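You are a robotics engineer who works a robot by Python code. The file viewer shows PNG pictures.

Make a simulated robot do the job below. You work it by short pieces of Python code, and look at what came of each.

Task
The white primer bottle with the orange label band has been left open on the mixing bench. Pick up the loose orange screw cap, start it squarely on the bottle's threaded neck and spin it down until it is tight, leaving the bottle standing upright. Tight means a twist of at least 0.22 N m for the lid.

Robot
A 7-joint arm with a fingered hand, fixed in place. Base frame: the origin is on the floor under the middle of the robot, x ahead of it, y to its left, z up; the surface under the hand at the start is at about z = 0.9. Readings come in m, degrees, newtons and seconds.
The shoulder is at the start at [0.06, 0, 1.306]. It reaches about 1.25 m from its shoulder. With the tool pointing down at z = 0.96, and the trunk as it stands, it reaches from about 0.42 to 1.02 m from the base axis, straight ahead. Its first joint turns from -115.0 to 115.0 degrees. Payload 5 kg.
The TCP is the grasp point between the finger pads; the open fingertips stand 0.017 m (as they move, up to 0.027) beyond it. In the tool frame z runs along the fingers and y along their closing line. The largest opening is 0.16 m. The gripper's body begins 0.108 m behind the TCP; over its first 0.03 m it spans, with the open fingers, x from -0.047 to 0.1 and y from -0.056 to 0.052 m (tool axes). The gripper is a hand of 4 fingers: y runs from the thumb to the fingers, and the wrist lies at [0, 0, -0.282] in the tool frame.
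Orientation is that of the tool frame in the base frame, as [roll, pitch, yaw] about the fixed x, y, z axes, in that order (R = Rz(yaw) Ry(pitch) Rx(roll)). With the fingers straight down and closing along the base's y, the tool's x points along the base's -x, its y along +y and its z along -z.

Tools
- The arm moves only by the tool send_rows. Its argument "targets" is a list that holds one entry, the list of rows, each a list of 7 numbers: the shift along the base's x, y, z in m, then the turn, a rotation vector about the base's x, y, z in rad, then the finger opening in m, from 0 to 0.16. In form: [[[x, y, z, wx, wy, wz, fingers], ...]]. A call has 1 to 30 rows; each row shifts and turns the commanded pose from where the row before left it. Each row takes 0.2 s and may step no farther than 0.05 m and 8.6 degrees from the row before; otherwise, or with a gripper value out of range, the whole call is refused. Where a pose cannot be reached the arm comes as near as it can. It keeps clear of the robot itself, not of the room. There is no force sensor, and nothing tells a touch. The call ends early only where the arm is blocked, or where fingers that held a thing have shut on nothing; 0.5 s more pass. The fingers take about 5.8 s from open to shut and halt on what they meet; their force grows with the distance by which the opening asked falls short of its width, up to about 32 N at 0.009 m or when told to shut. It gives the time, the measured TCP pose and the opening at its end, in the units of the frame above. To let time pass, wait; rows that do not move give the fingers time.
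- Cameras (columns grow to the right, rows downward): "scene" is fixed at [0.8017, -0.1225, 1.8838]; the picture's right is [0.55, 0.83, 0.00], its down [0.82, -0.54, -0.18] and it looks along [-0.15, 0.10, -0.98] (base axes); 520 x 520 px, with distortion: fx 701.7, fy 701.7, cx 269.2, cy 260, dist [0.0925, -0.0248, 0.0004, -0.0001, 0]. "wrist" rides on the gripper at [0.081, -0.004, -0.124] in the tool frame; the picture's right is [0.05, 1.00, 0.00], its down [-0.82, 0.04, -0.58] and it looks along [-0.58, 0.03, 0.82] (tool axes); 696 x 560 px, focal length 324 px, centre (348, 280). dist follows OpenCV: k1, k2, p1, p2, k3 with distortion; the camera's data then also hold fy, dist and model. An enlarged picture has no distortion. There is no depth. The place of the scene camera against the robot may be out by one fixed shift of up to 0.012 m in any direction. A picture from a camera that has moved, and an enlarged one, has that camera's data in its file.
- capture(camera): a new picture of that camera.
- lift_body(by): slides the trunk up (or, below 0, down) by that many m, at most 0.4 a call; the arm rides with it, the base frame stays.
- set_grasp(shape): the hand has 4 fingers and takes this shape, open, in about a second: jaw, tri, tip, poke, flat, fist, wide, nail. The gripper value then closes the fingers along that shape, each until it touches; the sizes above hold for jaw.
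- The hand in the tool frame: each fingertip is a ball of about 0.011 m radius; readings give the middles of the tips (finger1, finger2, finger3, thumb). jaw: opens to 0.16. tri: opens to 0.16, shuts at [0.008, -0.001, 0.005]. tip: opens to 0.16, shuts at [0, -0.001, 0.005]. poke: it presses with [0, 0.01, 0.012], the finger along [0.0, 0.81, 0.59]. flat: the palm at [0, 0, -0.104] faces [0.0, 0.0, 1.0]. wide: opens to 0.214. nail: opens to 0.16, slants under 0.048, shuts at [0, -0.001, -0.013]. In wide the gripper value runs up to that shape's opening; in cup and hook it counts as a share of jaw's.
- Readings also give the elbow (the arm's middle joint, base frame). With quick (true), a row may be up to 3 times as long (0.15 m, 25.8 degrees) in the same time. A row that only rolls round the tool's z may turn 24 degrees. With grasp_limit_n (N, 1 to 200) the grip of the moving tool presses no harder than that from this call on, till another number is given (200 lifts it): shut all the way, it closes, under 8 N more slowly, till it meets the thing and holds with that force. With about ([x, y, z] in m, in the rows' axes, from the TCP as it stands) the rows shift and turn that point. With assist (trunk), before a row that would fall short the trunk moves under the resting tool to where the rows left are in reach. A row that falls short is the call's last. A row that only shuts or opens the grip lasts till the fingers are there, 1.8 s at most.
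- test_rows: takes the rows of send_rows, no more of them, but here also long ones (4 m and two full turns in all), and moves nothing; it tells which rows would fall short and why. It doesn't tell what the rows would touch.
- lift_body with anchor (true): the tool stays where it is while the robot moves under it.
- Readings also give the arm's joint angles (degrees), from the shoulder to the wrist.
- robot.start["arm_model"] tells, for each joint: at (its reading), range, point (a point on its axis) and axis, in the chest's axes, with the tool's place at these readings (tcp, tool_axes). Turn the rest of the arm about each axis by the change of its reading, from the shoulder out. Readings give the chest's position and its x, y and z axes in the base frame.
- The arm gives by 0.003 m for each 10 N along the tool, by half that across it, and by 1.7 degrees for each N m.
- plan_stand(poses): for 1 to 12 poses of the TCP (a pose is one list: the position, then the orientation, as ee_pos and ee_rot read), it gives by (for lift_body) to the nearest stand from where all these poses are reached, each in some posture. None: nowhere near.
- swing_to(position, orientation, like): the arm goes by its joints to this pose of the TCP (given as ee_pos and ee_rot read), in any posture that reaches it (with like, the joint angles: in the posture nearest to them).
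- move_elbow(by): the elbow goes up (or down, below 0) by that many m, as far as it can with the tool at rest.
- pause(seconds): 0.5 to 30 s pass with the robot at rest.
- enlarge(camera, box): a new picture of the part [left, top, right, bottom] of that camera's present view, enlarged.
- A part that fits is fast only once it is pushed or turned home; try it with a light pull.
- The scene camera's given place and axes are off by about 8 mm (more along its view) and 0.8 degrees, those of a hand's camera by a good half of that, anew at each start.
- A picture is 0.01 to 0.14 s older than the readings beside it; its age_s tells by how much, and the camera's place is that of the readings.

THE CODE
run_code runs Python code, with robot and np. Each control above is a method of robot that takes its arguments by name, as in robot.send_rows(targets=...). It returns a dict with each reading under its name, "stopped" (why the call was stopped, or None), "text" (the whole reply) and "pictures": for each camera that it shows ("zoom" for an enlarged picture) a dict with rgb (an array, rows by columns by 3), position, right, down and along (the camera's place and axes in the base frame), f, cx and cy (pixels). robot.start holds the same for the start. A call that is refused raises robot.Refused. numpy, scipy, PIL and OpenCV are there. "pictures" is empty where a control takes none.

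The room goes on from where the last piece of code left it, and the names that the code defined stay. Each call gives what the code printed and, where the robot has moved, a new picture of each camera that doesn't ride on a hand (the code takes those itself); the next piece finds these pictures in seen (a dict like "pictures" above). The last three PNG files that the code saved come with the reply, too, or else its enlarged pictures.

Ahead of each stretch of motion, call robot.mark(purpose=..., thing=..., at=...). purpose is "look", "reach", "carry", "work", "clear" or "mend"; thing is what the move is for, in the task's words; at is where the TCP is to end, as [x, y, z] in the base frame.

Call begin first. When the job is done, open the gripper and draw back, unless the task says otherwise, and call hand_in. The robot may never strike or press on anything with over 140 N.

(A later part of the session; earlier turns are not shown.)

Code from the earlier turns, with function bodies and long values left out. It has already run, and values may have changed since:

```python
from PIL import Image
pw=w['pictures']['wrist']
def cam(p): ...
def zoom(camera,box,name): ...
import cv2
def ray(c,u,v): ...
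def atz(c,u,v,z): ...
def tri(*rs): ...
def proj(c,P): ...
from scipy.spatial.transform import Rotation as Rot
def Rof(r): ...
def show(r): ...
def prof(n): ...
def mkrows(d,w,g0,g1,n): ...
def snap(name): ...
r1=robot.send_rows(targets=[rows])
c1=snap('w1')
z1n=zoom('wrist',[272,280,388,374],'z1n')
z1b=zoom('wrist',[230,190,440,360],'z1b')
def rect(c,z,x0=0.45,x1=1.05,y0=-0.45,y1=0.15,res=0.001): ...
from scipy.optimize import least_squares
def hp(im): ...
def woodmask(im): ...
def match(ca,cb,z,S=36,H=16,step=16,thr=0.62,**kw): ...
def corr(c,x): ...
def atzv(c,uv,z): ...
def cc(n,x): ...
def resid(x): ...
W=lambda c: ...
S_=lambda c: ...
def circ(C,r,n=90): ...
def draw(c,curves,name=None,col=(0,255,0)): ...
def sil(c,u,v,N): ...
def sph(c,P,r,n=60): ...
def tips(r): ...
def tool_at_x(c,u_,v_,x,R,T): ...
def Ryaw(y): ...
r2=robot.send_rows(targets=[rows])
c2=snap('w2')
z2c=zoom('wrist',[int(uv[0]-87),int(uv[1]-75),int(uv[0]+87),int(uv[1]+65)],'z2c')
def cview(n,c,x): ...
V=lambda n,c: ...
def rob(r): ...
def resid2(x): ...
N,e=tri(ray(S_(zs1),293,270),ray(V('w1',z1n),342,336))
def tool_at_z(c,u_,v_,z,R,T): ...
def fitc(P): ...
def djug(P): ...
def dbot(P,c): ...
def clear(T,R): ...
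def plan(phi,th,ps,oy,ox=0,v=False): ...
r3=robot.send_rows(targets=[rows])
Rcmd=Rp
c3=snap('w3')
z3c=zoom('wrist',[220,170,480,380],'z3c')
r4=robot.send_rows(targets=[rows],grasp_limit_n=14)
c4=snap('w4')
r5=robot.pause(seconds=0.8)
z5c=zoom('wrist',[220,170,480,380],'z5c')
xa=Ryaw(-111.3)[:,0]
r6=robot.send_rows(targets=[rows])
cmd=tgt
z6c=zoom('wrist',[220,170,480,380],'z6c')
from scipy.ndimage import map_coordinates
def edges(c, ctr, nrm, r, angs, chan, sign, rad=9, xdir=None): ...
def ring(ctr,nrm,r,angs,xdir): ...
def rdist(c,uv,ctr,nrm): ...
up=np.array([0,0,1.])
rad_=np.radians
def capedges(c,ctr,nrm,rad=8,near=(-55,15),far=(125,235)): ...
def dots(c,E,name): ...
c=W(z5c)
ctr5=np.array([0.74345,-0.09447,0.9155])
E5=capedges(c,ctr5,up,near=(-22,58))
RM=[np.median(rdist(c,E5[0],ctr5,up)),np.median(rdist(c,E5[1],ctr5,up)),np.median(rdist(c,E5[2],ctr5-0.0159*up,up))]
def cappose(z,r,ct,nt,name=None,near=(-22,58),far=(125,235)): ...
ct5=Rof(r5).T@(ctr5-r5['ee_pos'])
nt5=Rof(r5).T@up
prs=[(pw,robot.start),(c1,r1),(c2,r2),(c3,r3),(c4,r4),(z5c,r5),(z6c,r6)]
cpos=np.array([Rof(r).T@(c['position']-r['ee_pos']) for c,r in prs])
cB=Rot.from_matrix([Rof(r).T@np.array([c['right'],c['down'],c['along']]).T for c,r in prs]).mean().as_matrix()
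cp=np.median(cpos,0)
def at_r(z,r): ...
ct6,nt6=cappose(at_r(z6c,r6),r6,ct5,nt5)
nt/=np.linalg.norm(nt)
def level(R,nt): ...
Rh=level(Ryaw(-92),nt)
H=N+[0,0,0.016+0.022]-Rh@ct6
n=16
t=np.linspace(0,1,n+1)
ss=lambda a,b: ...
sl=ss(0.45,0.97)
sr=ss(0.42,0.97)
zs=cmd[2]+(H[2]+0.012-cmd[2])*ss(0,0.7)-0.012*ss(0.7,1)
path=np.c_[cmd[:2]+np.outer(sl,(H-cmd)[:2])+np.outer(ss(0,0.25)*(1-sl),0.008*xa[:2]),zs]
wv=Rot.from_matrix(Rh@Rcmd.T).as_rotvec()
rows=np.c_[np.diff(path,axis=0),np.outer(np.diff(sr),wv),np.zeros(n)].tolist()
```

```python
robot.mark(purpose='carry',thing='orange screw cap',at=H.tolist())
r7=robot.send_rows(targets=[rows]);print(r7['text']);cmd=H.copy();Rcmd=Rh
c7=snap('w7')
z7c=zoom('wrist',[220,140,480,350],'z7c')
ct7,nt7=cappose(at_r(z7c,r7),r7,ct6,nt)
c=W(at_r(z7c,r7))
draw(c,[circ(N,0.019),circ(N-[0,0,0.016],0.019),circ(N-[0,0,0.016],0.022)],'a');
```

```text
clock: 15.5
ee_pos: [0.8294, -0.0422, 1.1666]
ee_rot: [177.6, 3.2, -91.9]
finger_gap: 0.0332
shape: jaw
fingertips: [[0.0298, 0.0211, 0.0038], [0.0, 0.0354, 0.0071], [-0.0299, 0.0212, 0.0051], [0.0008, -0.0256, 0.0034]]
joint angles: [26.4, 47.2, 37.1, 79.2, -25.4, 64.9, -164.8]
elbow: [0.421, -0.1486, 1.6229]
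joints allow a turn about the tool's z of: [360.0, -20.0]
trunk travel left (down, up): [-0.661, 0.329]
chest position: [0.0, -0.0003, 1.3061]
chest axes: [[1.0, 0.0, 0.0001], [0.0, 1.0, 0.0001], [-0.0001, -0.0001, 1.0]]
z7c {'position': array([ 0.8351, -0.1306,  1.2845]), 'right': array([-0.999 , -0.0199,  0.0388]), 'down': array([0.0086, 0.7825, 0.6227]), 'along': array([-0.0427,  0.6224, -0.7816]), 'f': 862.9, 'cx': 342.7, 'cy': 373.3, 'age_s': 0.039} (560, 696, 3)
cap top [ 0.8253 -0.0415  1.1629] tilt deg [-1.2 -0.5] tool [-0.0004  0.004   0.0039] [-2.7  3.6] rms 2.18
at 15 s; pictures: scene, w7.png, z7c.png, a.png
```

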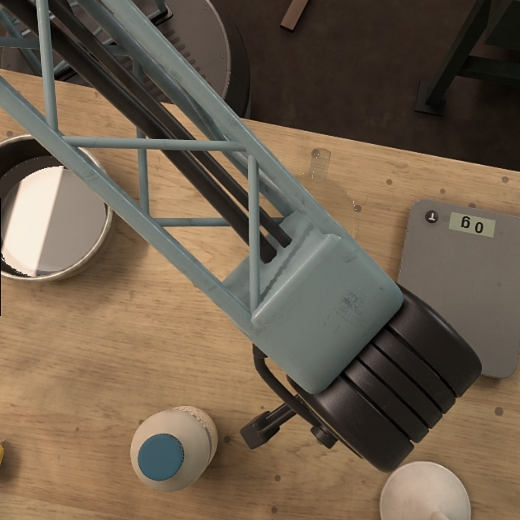

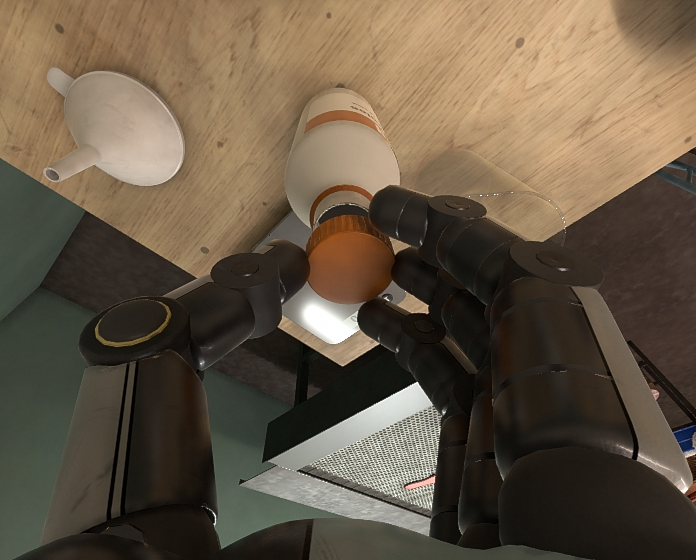

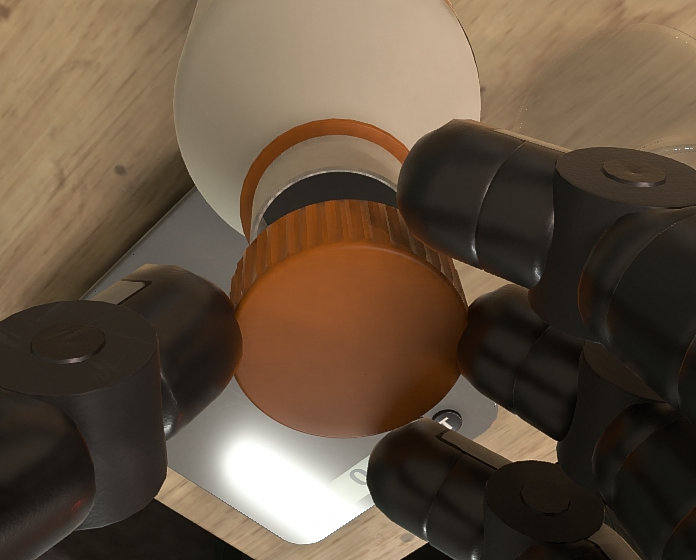

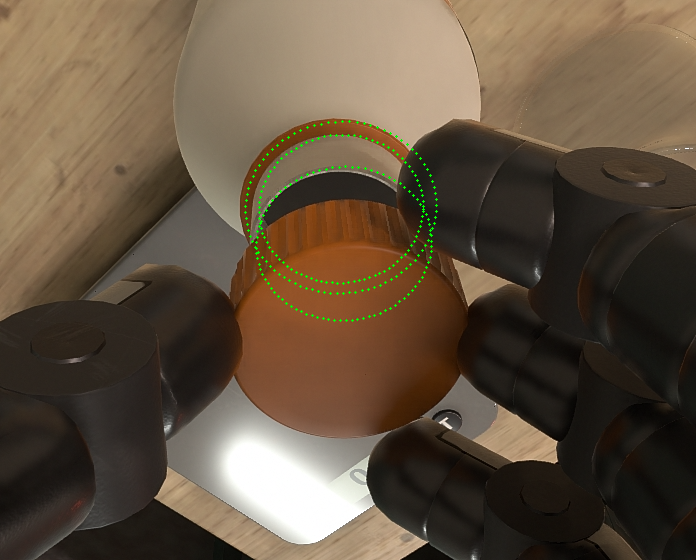

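```python
z7n=zoom('wrist',[285,165,401,259],'z7n')
z7b=zoom('wrist',[255,75,429,215],'z7b')
def neckedges(c,Nc,aa,rad):
    xd=c['position']-Nc;a=rad_(np.arange(*aa,3.))
    return [edges(c,Nc,up,0.018,a,'lum',+1,rad,xd),edges(c,Nc-0.017*up,up,0.019,a,'sat',+1,rad,xd),edges(c,Nc-0.018*up,up,0.022,a,'sat',-1,rad,xd)]
ca=V('w1',z1n);cb=W(at_r(z7n,r7))
Ea=neckedges(ca,N,(-65,66),9);Eb=neckedges(cb,N+[0.001,0.0003,0],(-40,66),12)
Efar=edges(ca,N,up,0.019,rad_(np.arange(120,241,4.)),'lum',-1,8,ca['position']-N)
dots(ca,Ea+[Efar],'a');dots(cb,Eb,'b')
def f(x):
    Nc=x[:3];o=[rdist(ca,Efar,Nc,up)-x[4]]
    for c,E in((ca,Ea),(cb,Eb)):
        o+=[rdist(c,E[0],Nc,up)-x[3],rdist(c,E[1],Nc-x[6]*up,up)-x[4],rdist(c,E[2],Nc-x[7]*up,up)-x[5]]
    return np.concatenate(o)*1e4
s=least_squares(f,[*N,0.018,0.019,0.022,0.017,0.018],loss='soft_l1',x_scale=1e-3);NM=s.x;print(NM.round(4),np.median(np.abs(s.fun)))
def g(x): return np.r_[rdist(cb,Eb[0],x,up)-NM[3],rdist(cb,Eb[1],x-NM[6]*up,up)-NM[4],rdist(cb,Eb[2],x-NM[7]*up,up)-NM[5]]*1e4
s=least_squares(g,N,loss='soft_l1',x_scale=1e-3);print('view 7 only',s.x.round(4),np.median(np.abs(s.fun)))
draw(W(at_r(z7b,r7)),[circ([*NM[:2],0.905],0.0433),circ([*NM[:2],1.047],0.0433),circ(NM[:3],0.019)],'c');
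```

```text
z7n {'position': array([ 0.8351, -0.1306,  1.2845]), 'right': array([-0.999 , -0.0199,  0.0388]), 'down': array([0.0086, 0.7825, 0.6227]), 'along': array([-0.0427,  0.6224, -0.7816]), 'f': 1927.8, 'cx': 377.8, 'cy': 685.1, 'age_s': 0.039} (560, 696, 3)
z7b {'position': array([ 0.8351, -0.1306,  1.2845]), 'right': array([-0.999 , -0.0199,  0.0388]), 'down': array([0.0086, 0.7825, 0.6227]), 'along': array([-0.0427,  0.6224, -0.7816]), 'f': 1294.4, 'cx': 372.0, 'cy': 820.0, 'age_s': 0.039} (560, 696, 3)
[ 0.8255 -0.0375  1.1214  0.0181  0.0197  0.0227  0.0153  0.0167] 1.4758221297746927
view 7 only [ 0.8255 -0.0369  1.1195] 0.4097485901406218
at 15 s; pictures: a.png, b.png, c.png
```

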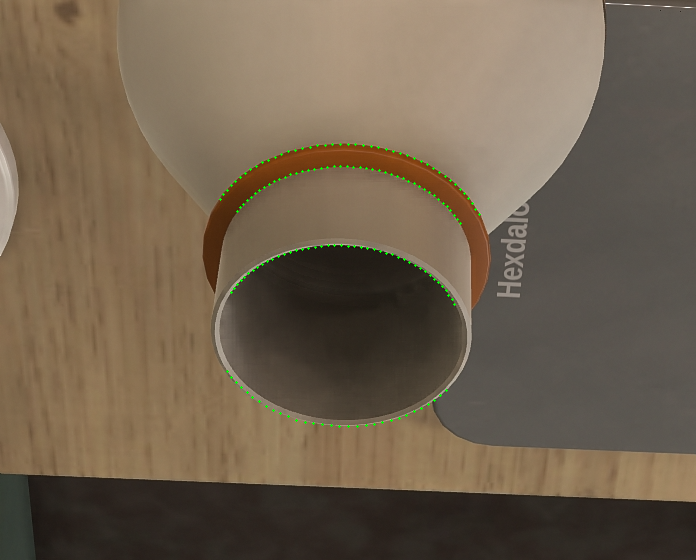

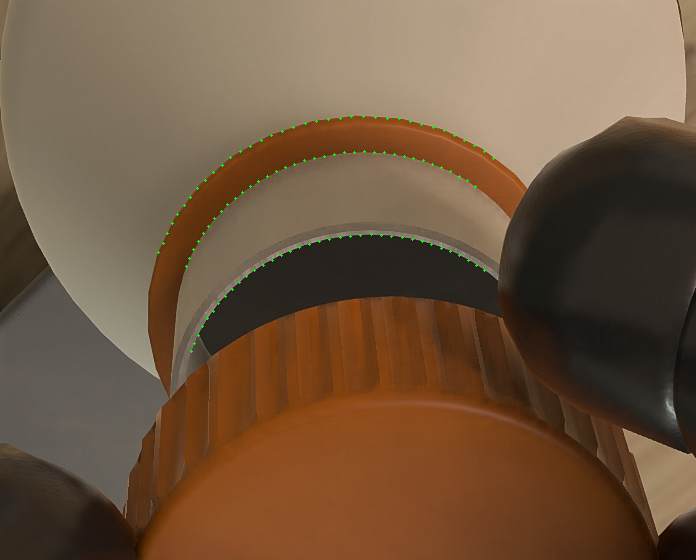

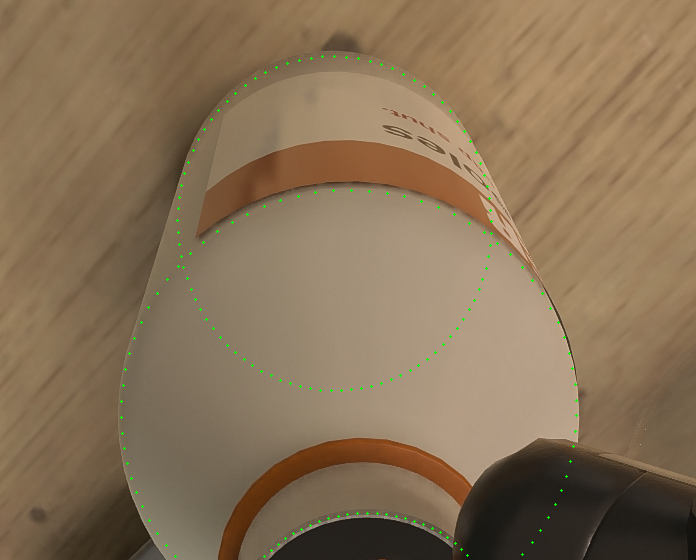

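```python
ct=np.array([-0.0006,0.004,0.0041])
nt=np.array([np.radians(-3.0),np.radians(2.7),-1]);nt/=np.linalg.norm(nt)
Rn=level(Rcmd,nt)
capc=cmd+Rcmd@ct+[0.0005,0.003,-0.0205]
tgt=capc-Rn@ct
rows=mkrows(tgt-cmd,Rot.from_matrix(Rn@Rcmd.T).as_rotvec(),0,0,5)
robot.mark(purpose='carry',thing='orange screw cap',at=[0.8295,-0.038,1.13])
r8=robot.send_rows(targets=[rows]);show(r8);cmd=tgt;Rcmd=Rn;print(cmd)
z8c=zoom('wrist',[220,140,480,350],'z8c')
z8n=zoom('wrist',[285,175,401,269],'z8n')
cappose(at_r(z8c,r8),r8,ct,nt)
def ringfit(z,r,N0,name=None,aa=(-25,66),rad=12):
    c=W(at_r(z,r));xd=c['position']-N0;a=rad_(np.arange(*aa,3.))
    E=[edges(c,N0-NM[6]*up,up,NM[4],a,'sat',+1,rad,xd),edges(c,N0-NM[7]*up,up,NM[5],a,'sat',-1,rad,xd)]
    if name: dots(c,E,name)
    g=lambda x:np.r_[rdist(c,E[0],np.r_[x,N0[2]-NM[6]],up)-NM[4],rdist(c,E[1],np.r_[x,N0[2]-NM[7]],up)-NM[5]]*1e4
    s=least_squares(g,N0[:2],loss='soft_l1',x_scale=1e-3);print('neck',s.x.round(4),np.median(np.abs(s.fun)));return s.x
ringfit(z8n,r8,NM[:3],'a')
```

```text
stopped None
clock 17.0
ee_pos [0.8274, -0.0369, 1.1476]
ee_rot [177.3, 2.9, -92.0]
finger_gap 0.0332
fingertips [[0.0298, 0.0211, 0.0038], [0.0, 0.0354, 0.0071], [-0.0299, 0.0212, 0.0051], [0.0008, -0.0256, 0.0034]]
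joint angles [25.5, 48.3, 36.4, 79.7, -26.2, 63.6, -163.9]
chest position [0.0002, -0.0002, 1.3061]
[ 0.82895907 -0.03720538  1.14490902]
z8c {'position': array([ 0.8351, -0.1264,  1.2653]), 'right': array([-0.9988, -0.0183,  0.0444]), 'down': array([0.0131, 0.7856, 0.6186]), 'along': array([-0.0463,  0.6184, -0.7845]), 'f': 862.9, 'cx': 342.7, 'cy': 373.3, 'age_s': 0.046} (560, 696, 3)
z8n {'position': array([ 0.8351, -0.1264,  1.2653]), 'right': array([-0.9988, -0.0183,  0.0444]), 'down': array([0.0131, 0.7856, 0.6186]), 'along': array([-0.0463,  0.6184, -0.7845]), 'f': 1927.8, 'cx': 377.8, 'cy': 625.5, 'age_s': 0.046} (560, 696, 3)
cap top [ 0.8232 -0.0363  1.1441] tilt deg [-1.1 -0. ] tool [-0.0003  0.004   0.0037] [-2.9  3.7] rms 2.64
neck [ 0.8258 -0.0369] 4.2976412617055235
at 17 s; pictures: scene, z8c.png, z8n.png, a.png
```

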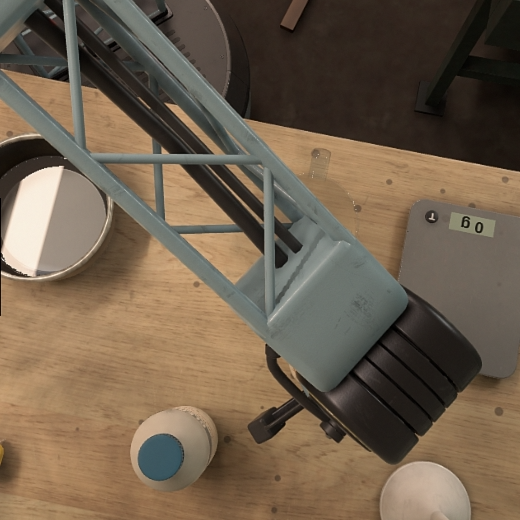

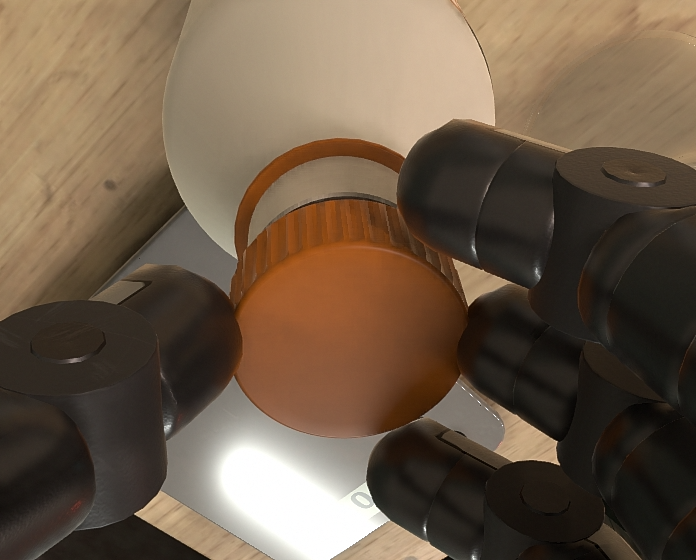

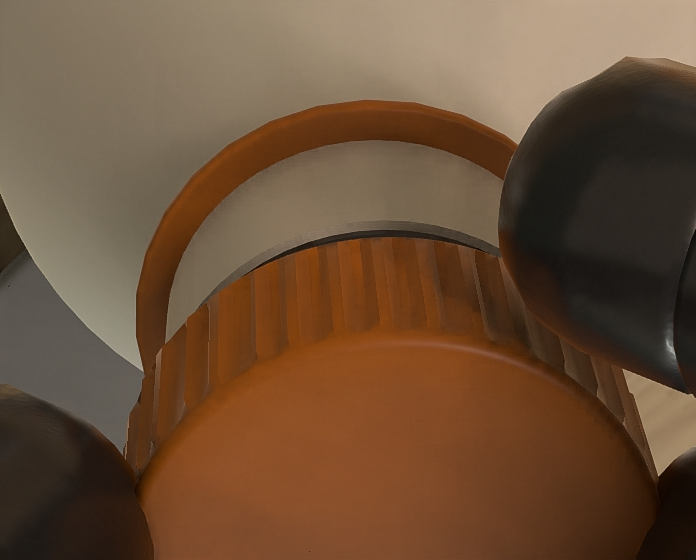

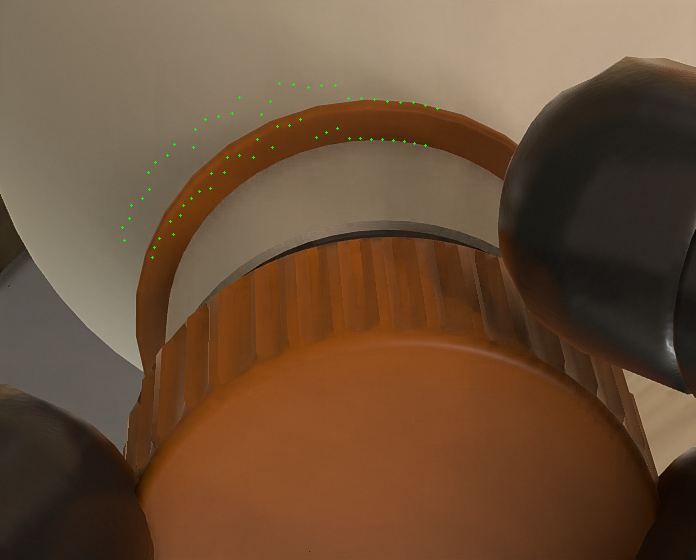

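```python
n8=ringfit(z8n,r8,NM[:3],'a',aa=(-35,75),rad=32)
c=W(at_r(z8n,r8));N0=np.r_[n8,NM[2]];xd=c['position']-N0;a=rad_(np.arange(-36,80,2.))
E=[edges(c,N0-NM[6]*up,up,NM[4],a[a<1.15],'sat',+1,10,xd),edges(c,N0-NM[7]*up,up,NM[5],a,'sat',-1,10,xd)]
g=lambda x:np.r_[rdist(c,E[0],x-NM[6]*up,up)-NM[4],rdist(c,E[1],x-NM[7]*up,up)-NM[5]]*1e4
print(least_squares(g,N0,loss='soft_l1',x_scale=1e-3).x)
am=robot.start['arm_model']
def fk(r):
    q=np.radians(np.array(r['joint angles'])-am['at']);T=np.array(am['tcp']);R=np.array(am['tool_axes']).T
    for i in range(6,-1,-1):
        Ri=Rot.from_rotvec(np.array(am['axis'][i])*q[i]).as_matrix();P=np.array(am['point'][i]);T=P+Ri@(T-P);R=Ri@R
    return T+[0,0,1.306],Rot.from_matrix(R).as_euler('xyz',degrees=True)
for r,z in((r7,z7c),(r8,z8c)):
    B=np.array([z['right'],z['down'],z['along']]).T@cB.T
    print(r['ee_pos'],(z['position']-B@cp).round(4),fk(r))
```

```text
neck [ 0.8231 -0.0362] 0.342883950065747
[ 0.8230931  -0.03500896  1.11860755]
[0.8294, -0.0422, 1.1666] [ 0.8284 -0.0425  1.1663] (array([ 0.82860532, -0.04232468,  1.16638051]), array([177.51791332,   3.26591373, -92.02879434]))
[0.8274, -0.0369, 1.1476] [ 0.8279 -0.0389  1.1467] (array([ 0.82875134, -0.0369261 ,  1.14646873]), array([177.26950122,   2.84903301, -92.00408084]))
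at 17 s; pictures: a.png
```

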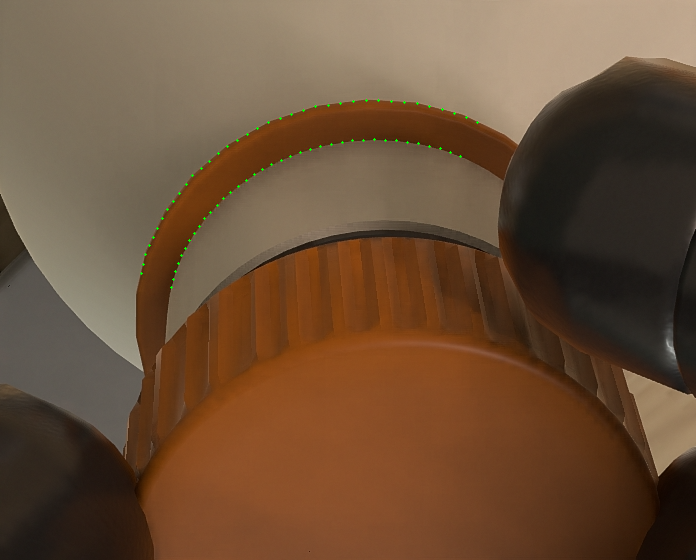

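```python
tgt=cmd+[0,0,-0.018]
rows=mkrows(tgt-cmd,[0,0,0],0,0,7)
robot.mark(purpose='carry',thing='orange screw cap',at=tgt.tolist())
r9=robot.send_rows(targets=[rows]);show(r9);cmd=tgt;print(cmd,fk(r9))
z9c=zoom('wrist',[220,140,480,350],'z9c')
z9b=zoom('wrist',[255,75,429,215],'z9b')
z9n=zoom('wrist',[285,175,401,269],'z9n')
cappose(at_r(z9c,r9),r9,ct,nt)
```

```text
stopped None
clock 18.9
ee_pos [0.8293, -0.0381, 1.1326]
ee_rot [177.3, 2.9, -92.0]
finger_gap 0.0333
fingertips [[0.0298, 0.0211, 0.0038], [0.0, 0.0354, 0.0071], [-0.0299, 0.0212, 0.0051], [0.0008, -0.0256, 0.0034]]
joint angles [25.3, 49.2, 36.0, 79.9, -26.7, 62.5, -163.7]
chest position [-0.0003, -0.0002, 1.3062]
[ 0.82895907 -0.03720538  1.12690902] (array([ 0.83010422, -0.03762607,  1.13219072]), array([177.32587952,   2.80317356, -92.00229645]))
z9c {'position': array([ 0.8367, -0.1259,  1.251 ]), 'right': array([-0.9988, -0.0184,  0.0457]), 'down': array([0.0137, 0.7867, 0.6173]), 'along': array([-0.0473,  0.6171, -0.7854]), 'f': 862.9, 'cx': 342.7, 'cy': 373.3, 'age_s': 0.022} (560, 696, 3)
z9b {'position': array([ 0.8367, -0.1259,  1.251 ]), 'right': array([-0.9988, -0.0184,  0.0457]), 'down': array([0.0137, 0.7867, 0.6173]), 'along': array([-0.0473,  0.6171, -0.7854]), 'f': 1294.4, 'cx': 372.0, 'cy': 820.0, 'age_s': 0.022} (560, 696, 3)
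z9n {'position': array([ 0.8367, -0.1259,  1.251 ]), 'right': array([-0.9988, -0.0184,  0.0457]), 'down': array([0.0137, 0.7867, 0.6173]), 'along': array([-0.0473,  0.6171, -0.7854]), 'f': 1927.8, 'cx': 377.8, 'cy': 625.5, 'age_s': 0.022} (560, 696, 3)
cap top [ 0.8253 -0.0368  1.1296] tilt deg [ 0.9 -0.2] tool [-0.001   0.0039  0.0032] [-2.8  1.8] rms 3.58
at 19 s; pictures: scene, z9c.png, z9b.png, z9n.png
```

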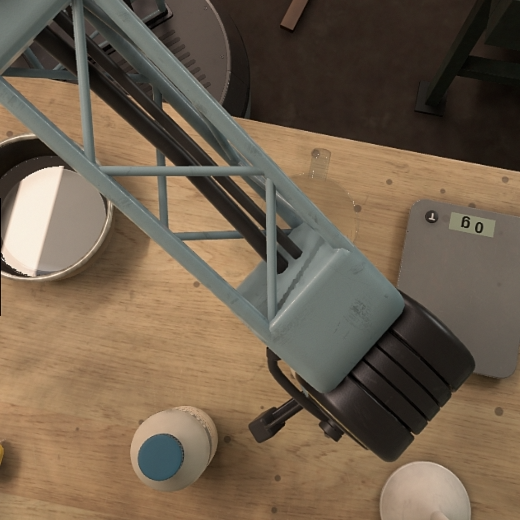

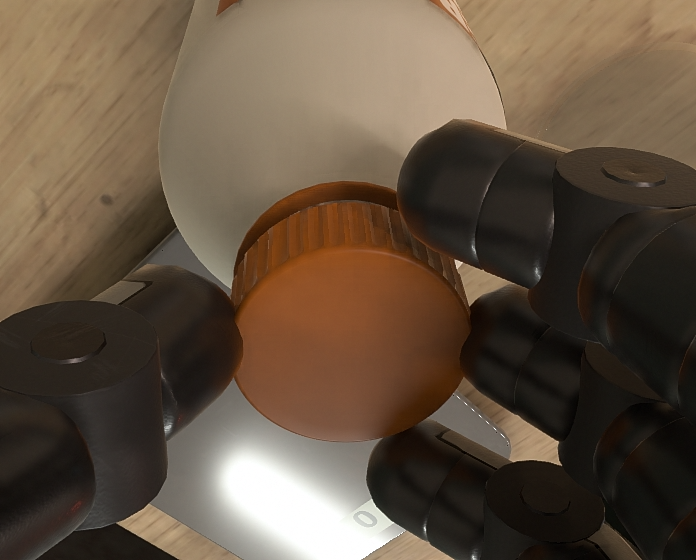

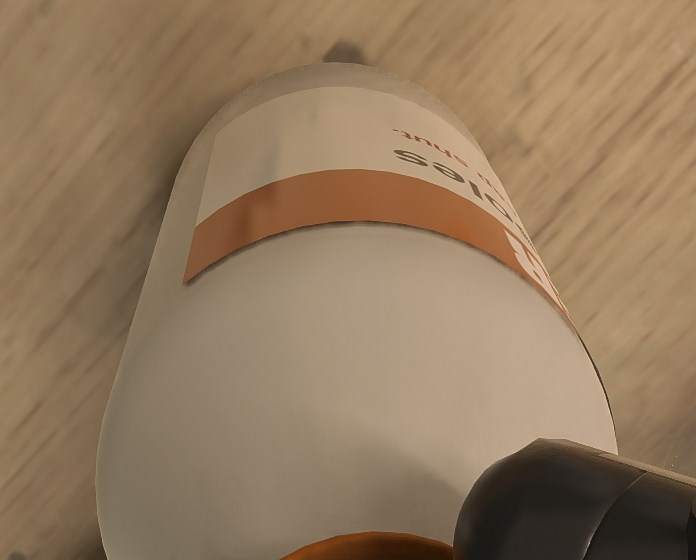

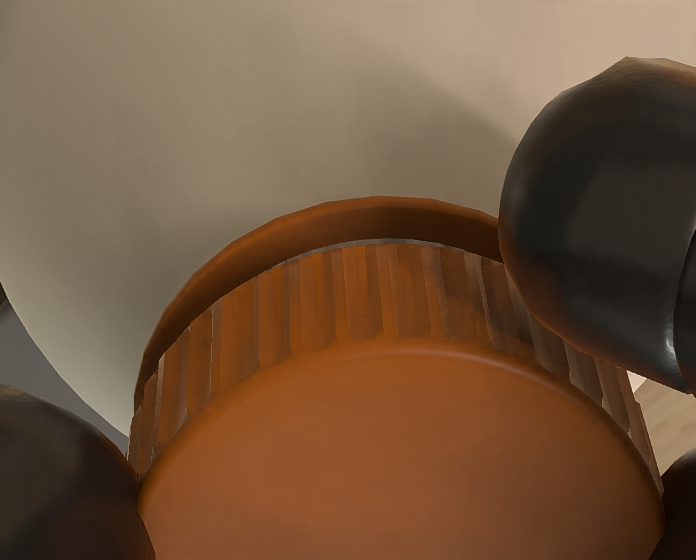

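```python
ct=np.array([-0.0004,0.0043,0.004])
def steps(total,mx,ramp=(0.35,0.7)):
    k=sum(ramp)*2;n=max(0,int(np.ceil(abs(total)/mx-k)));w=np.r_[ramp,np.ones(n),ramp[::-1]];return w/w.sum()*total
def turnrows(deg,dz,g=0.0,mx=8.4,dxy=(0,0)):
    T=cmd.copy();R=Rcmd.copy();P=T+R@ct;rows=[]
    for a in steps(deg,mx):
        w=np.array([0,0,-np.radians(a)]);R=Rot.from_rotvec(w).as_matrix()@R;P=P+np.array([*dxy,dz])*a/deg
        T2=P-R@ct;rows.append([*(T2-T),*w,g]);T=T2
    return np.array(rows).tolist(),T,R
def unwrap(z,r,Nxy,name=None):
    c=W(at_r(z,r));a=np.radians(np.arange(-180,180,0.4));zs=np.arange(1.06,0.9,-0.0005)
    A_,Z=np.meshgrid(a,zs);P=np.stack([Nxy[0]+0.0442*np.cos(A_),Nxy[1]+0.0442*np.sin(A_),Z],-1)
    uv=proj(c,P).astype(np.float32);im=cv2.remap(c['rgb'],uv[...,0],uv[...,1],cv2.INTER_CUBIC)
    d=c['position']-P;im[d[...,0]*np.cos(A_)+d[...,1]*np.sin(A_)<0]=0
    return im
U=[unwrap(z1b,r1,NM[:2]),unwrap(z9b,r9,NM[:2])]
def check(r,tag):
    show(r);print('cmd',cmd.round(4),'fk',fk(r)[0].round(4))
    zc=robot.enlarge(camera='wrist',box=[220,140,480,350])['pictures']['zoom']
    zb=robot.enlarge(camera='wrist',box=[255,75,429,215])['pictures']['zoom']
    w=snap('w'+tag)
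    Image.fromarray(np.hstack([zc['rgb'],zb['rgb']])).save('z'+tag+'.png')
    P=np.array(r['ee_pos'])+Rof(r)@ct;print('axis pt',P.round(4))
    U.append(unwrap(zb,r,P[:2]));Image.fromarray(np.vstack(U[:2]+U[2:][-2:])).save('u.png')
    return zc,zb,w
rows,T,R=turnrows(80,-0.0003)
robot.mark(purpose='work',thing='orange screw cap',at=T.tolist())
r10=robot.send_rows(targets=[rows]);cmd,Rcmd=T,R
k10=check(r10,'10')
```

```text
stopped None
clock 21.6
ee_pos [0.8246, -0.043, 1.1311]
ee_rot [177.2, 3.4, -171.7]
finger_gap 0.0331
fingertips [[0.0298, 0.0201, 0.0034], [-0.0003, 0.034, 0.0065], [-0.0299, 0.0212, 0.0051], [0.0, -0.0265, 0.0025]]
joint angles [16.4, 42.2, 18.2, 86.2, -11.4, 50.8, -94.4]
chest position [-0.0009, -0.0007, 1.3061]
cmd [ 0.8245 -0.041   1.1266] fk [ 0.8253 -0.0427  1.1304]
axis pt [ 0.8246 -0.0385  1.1273]
at 22 s; pictures: scene, w10.png, z10.png, u.png
```

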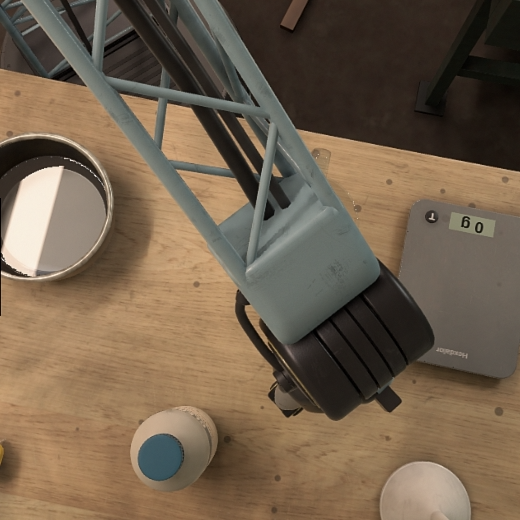

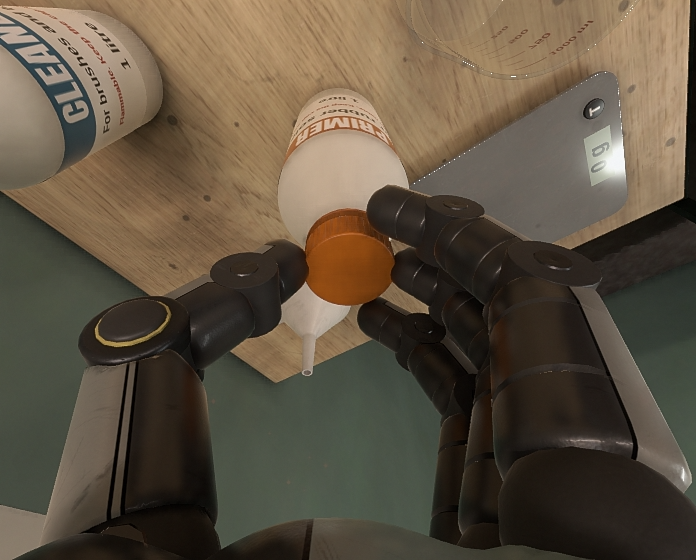

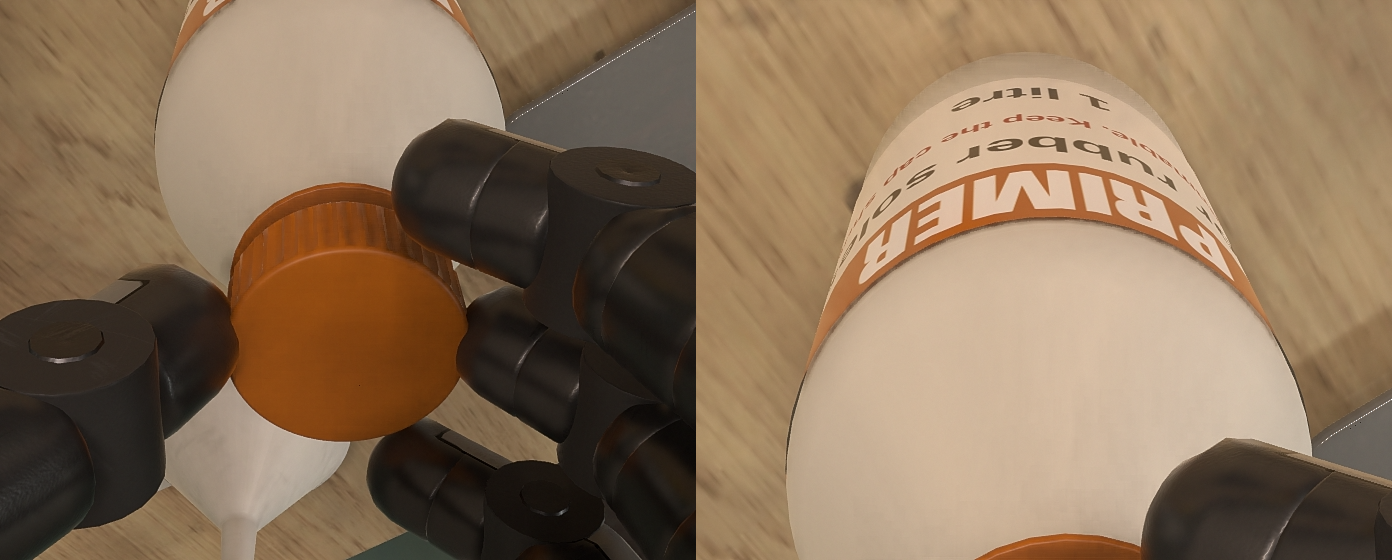

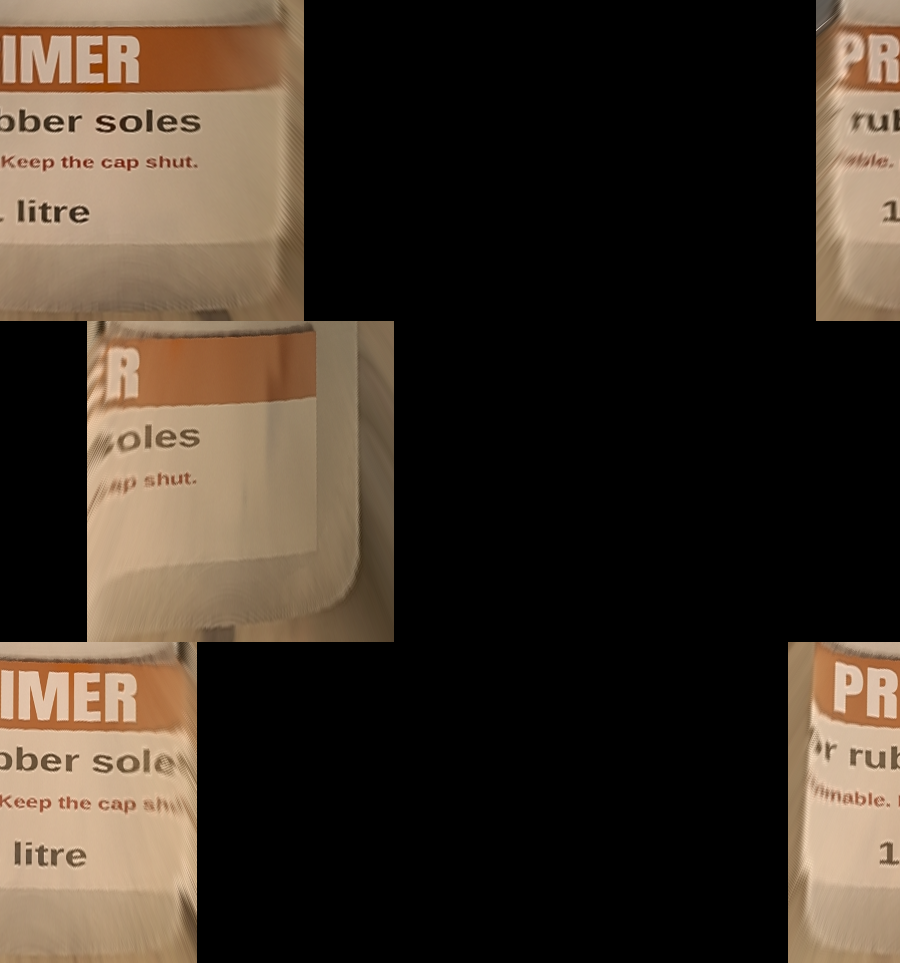

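```python
rows,T,R=turnrows(175,-0.002)
print(robot.test_rows(targets=[rows])['text'])
robot.mark(purpose='work',thing='orange screw cap',at=T.tolist())
r11=robot.send_rows(targets=[rows]);cmd,Rcmd=T,R
k11=check(r11,'11');print(r11['text'].split('\n')[8])
```

```text
every row is in reach
fingertips at the last pose, as now bent (base frame): [[0.858, -0.046, 1.121], [0.832, -0.066, 1.12], [0.8, -0.06, 1.123], [0.818, -0.007, 1.122]]
stopped None
clock 26.4
ee_pos [0.8248, -0.0323, 1.1302]
ee_rot [177.3, 2.6, 13.3]
finger_gap 0.0329
fingertips [[0.0298, 0.0201, 0.0034], [-0.0003, 0.034, 0.0065], [-0.0299, 0.0212, 0.0051], [0.0, -0.0265, 0.0025]]
joint angles [-16.4, 46.4, -28.3, 81.9, 19.6, 58.7, 61.6]
chest position [-0.0006, -0.0007, 1.306]
cmd [ 0.8241 -0.0319  1.1246] fk [ 0.8253 -0.0318  1.129 ]
axis pt [ 0.8253 -0.0368  1.1264]
joints allow a turn about the tool's z of: [130.0, -280.0]
at 26 s; pictures: scene, w11.png, z11.png, u.png
```

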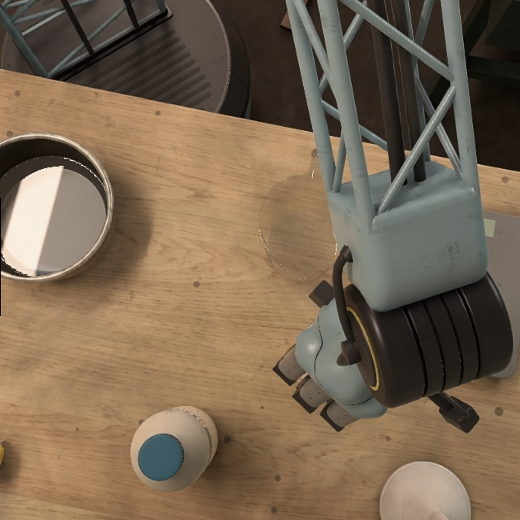

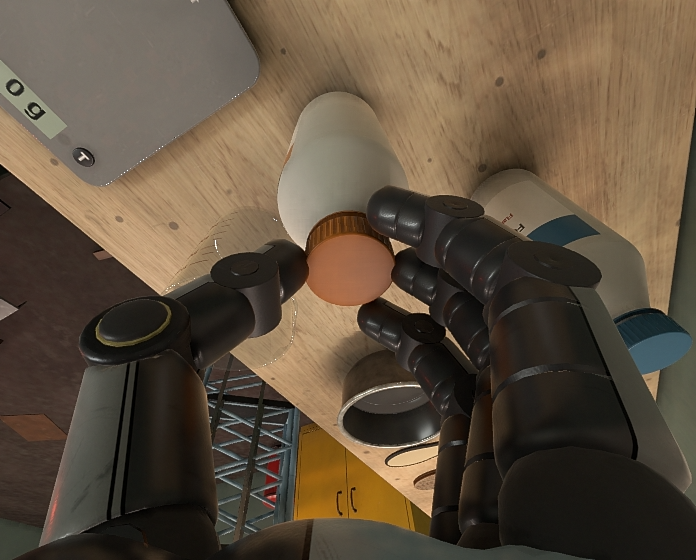

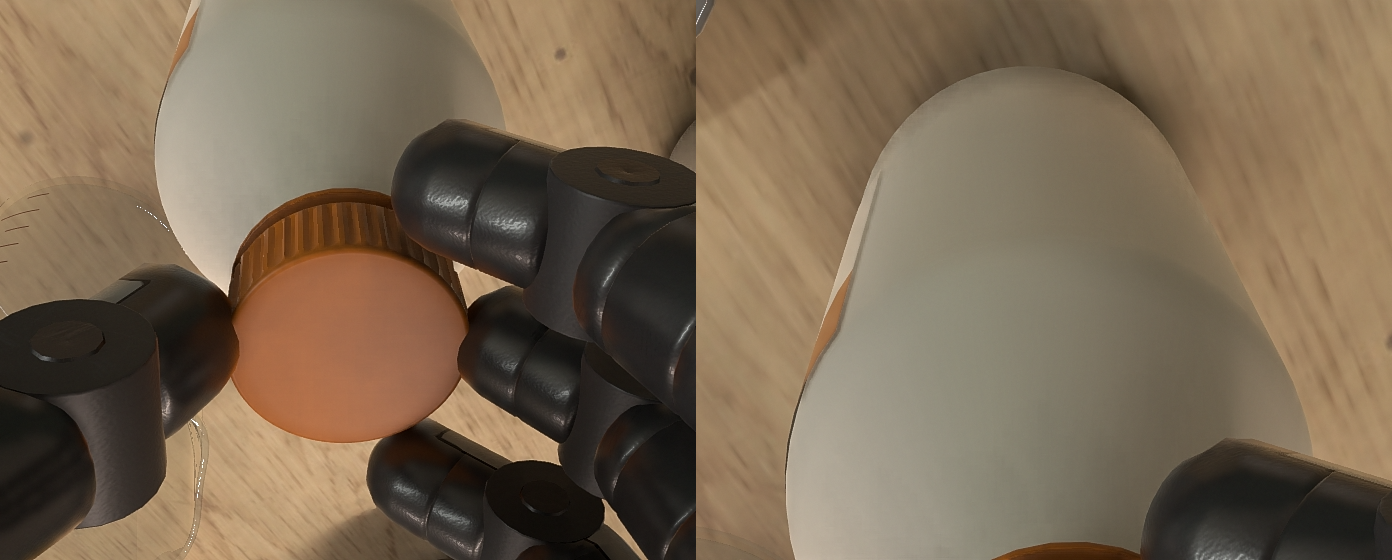

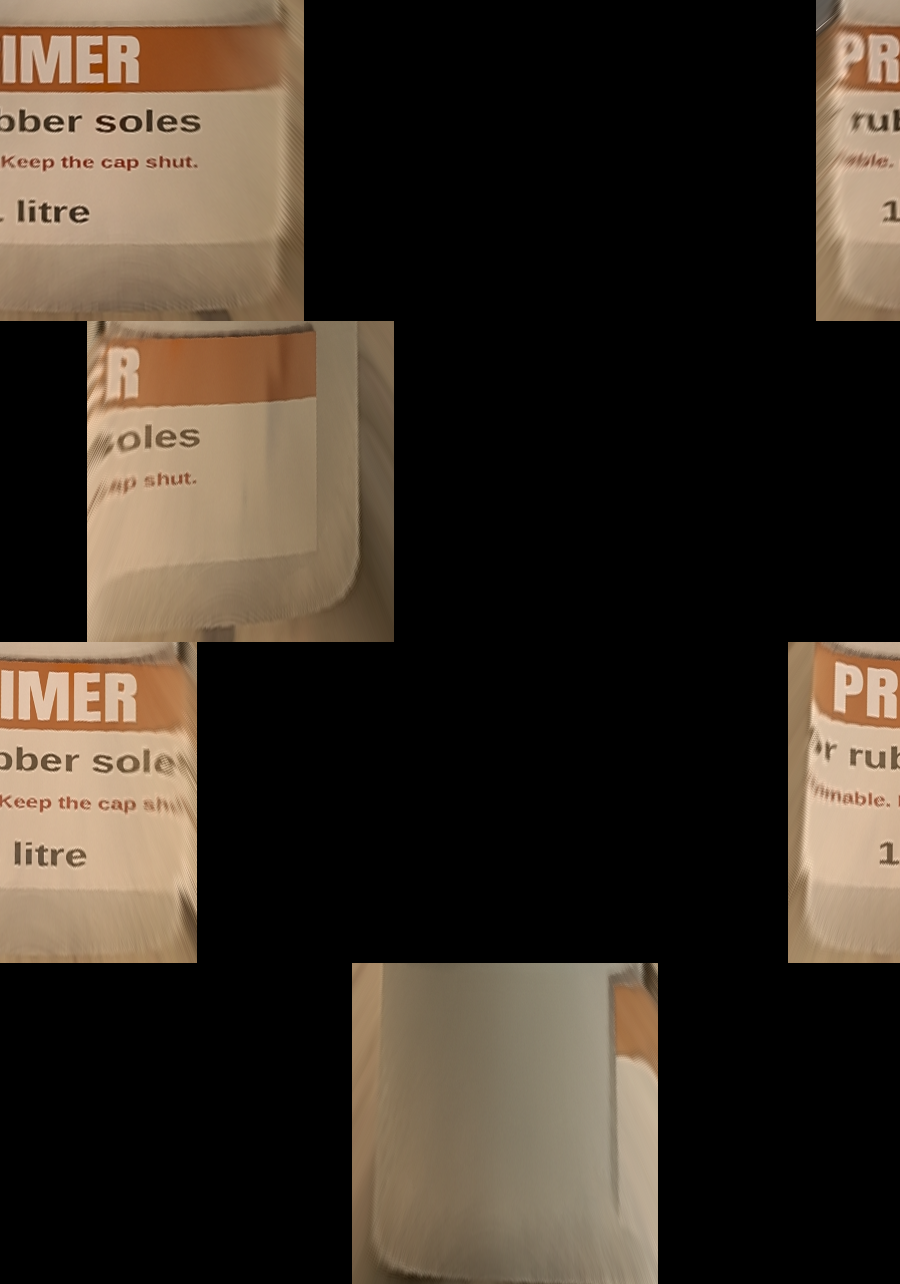

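```python
z11n=zoom('wrist',[285,175,401,269],'z11n')
z11l=zoom('wrist',[250,105,366,199],'z11l')
z11k=zoom('wrist',[580,285,696,379],'z11k')
crop=lambda z:cv2.resize(z['rgb'][165:455,170:530],None,fx=1.7,fy=1.7,interpolation=cv2.INTER_CUBIC)
Image.fromarray(np.hstack([crop(z) for z in(z9c,k10[0],k11[0])])).save('a.png')
Image.fromarray(np.hstack([z9n['rgb'],z11n['rgb']])).save('b.png')
Image.fromarray(np.hstack([z11l['rgb'],z11k['rgb']])).save('c.png')
print(Rot.from_matrix(Rcmd).as_euler('xyz',degrees=True),fk(r11))
```

```text
z11n {'position': array([ 0.9078, -0.0025,  1.2477]), 'right': array([ 0.2796, -0.959 ,  0.0456]), 'down': array([-0.7644, -0.1935,  0.6152]), 'along': array([-0.5811, -0.2068, -0.7871]), 'f': 1927.8, 'cx': 377.8, 'cy': 625.5, 'age_s': 0.043} (560, 696, 3)
z11l {'position': array([ 0.9078, -0.0025,  1.2477]), 'right': array([ 0.2796, -0.959 ,  0.0456]), 'down': array([-0.7644, -0.1935,  0.6152]), 'along': array([-0.5811, -0.2068, -0.7871]), 'f': 1927.8, 'cx': 586.3, 'cy': 1042.6, 'age_s': 0.043} (560, 696, 3)
z11k {'position': array([ 0.9078, -0.0025,  1.2477]), 'right': array([ 0.2796, -0.959 ,  0.0456]), 'down': array([-0.7644, -0.1935,  0.6152]), 'along': array([-0.5811, -0.2068, -0.7871]), 'f': 1927.8, 'cx': -1377.2, 'cy': -29.8, 'age_s': 0.043} (560, 696, 3)
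[177.30199594   2.99394657  12.91084579] (array([ 0.82532662, -0.03181276,  1.12899855]), array([177.25347344,   2.66542215,  13.31755207]))
at 26 s; pictures: a.png, b.png, c.png
```

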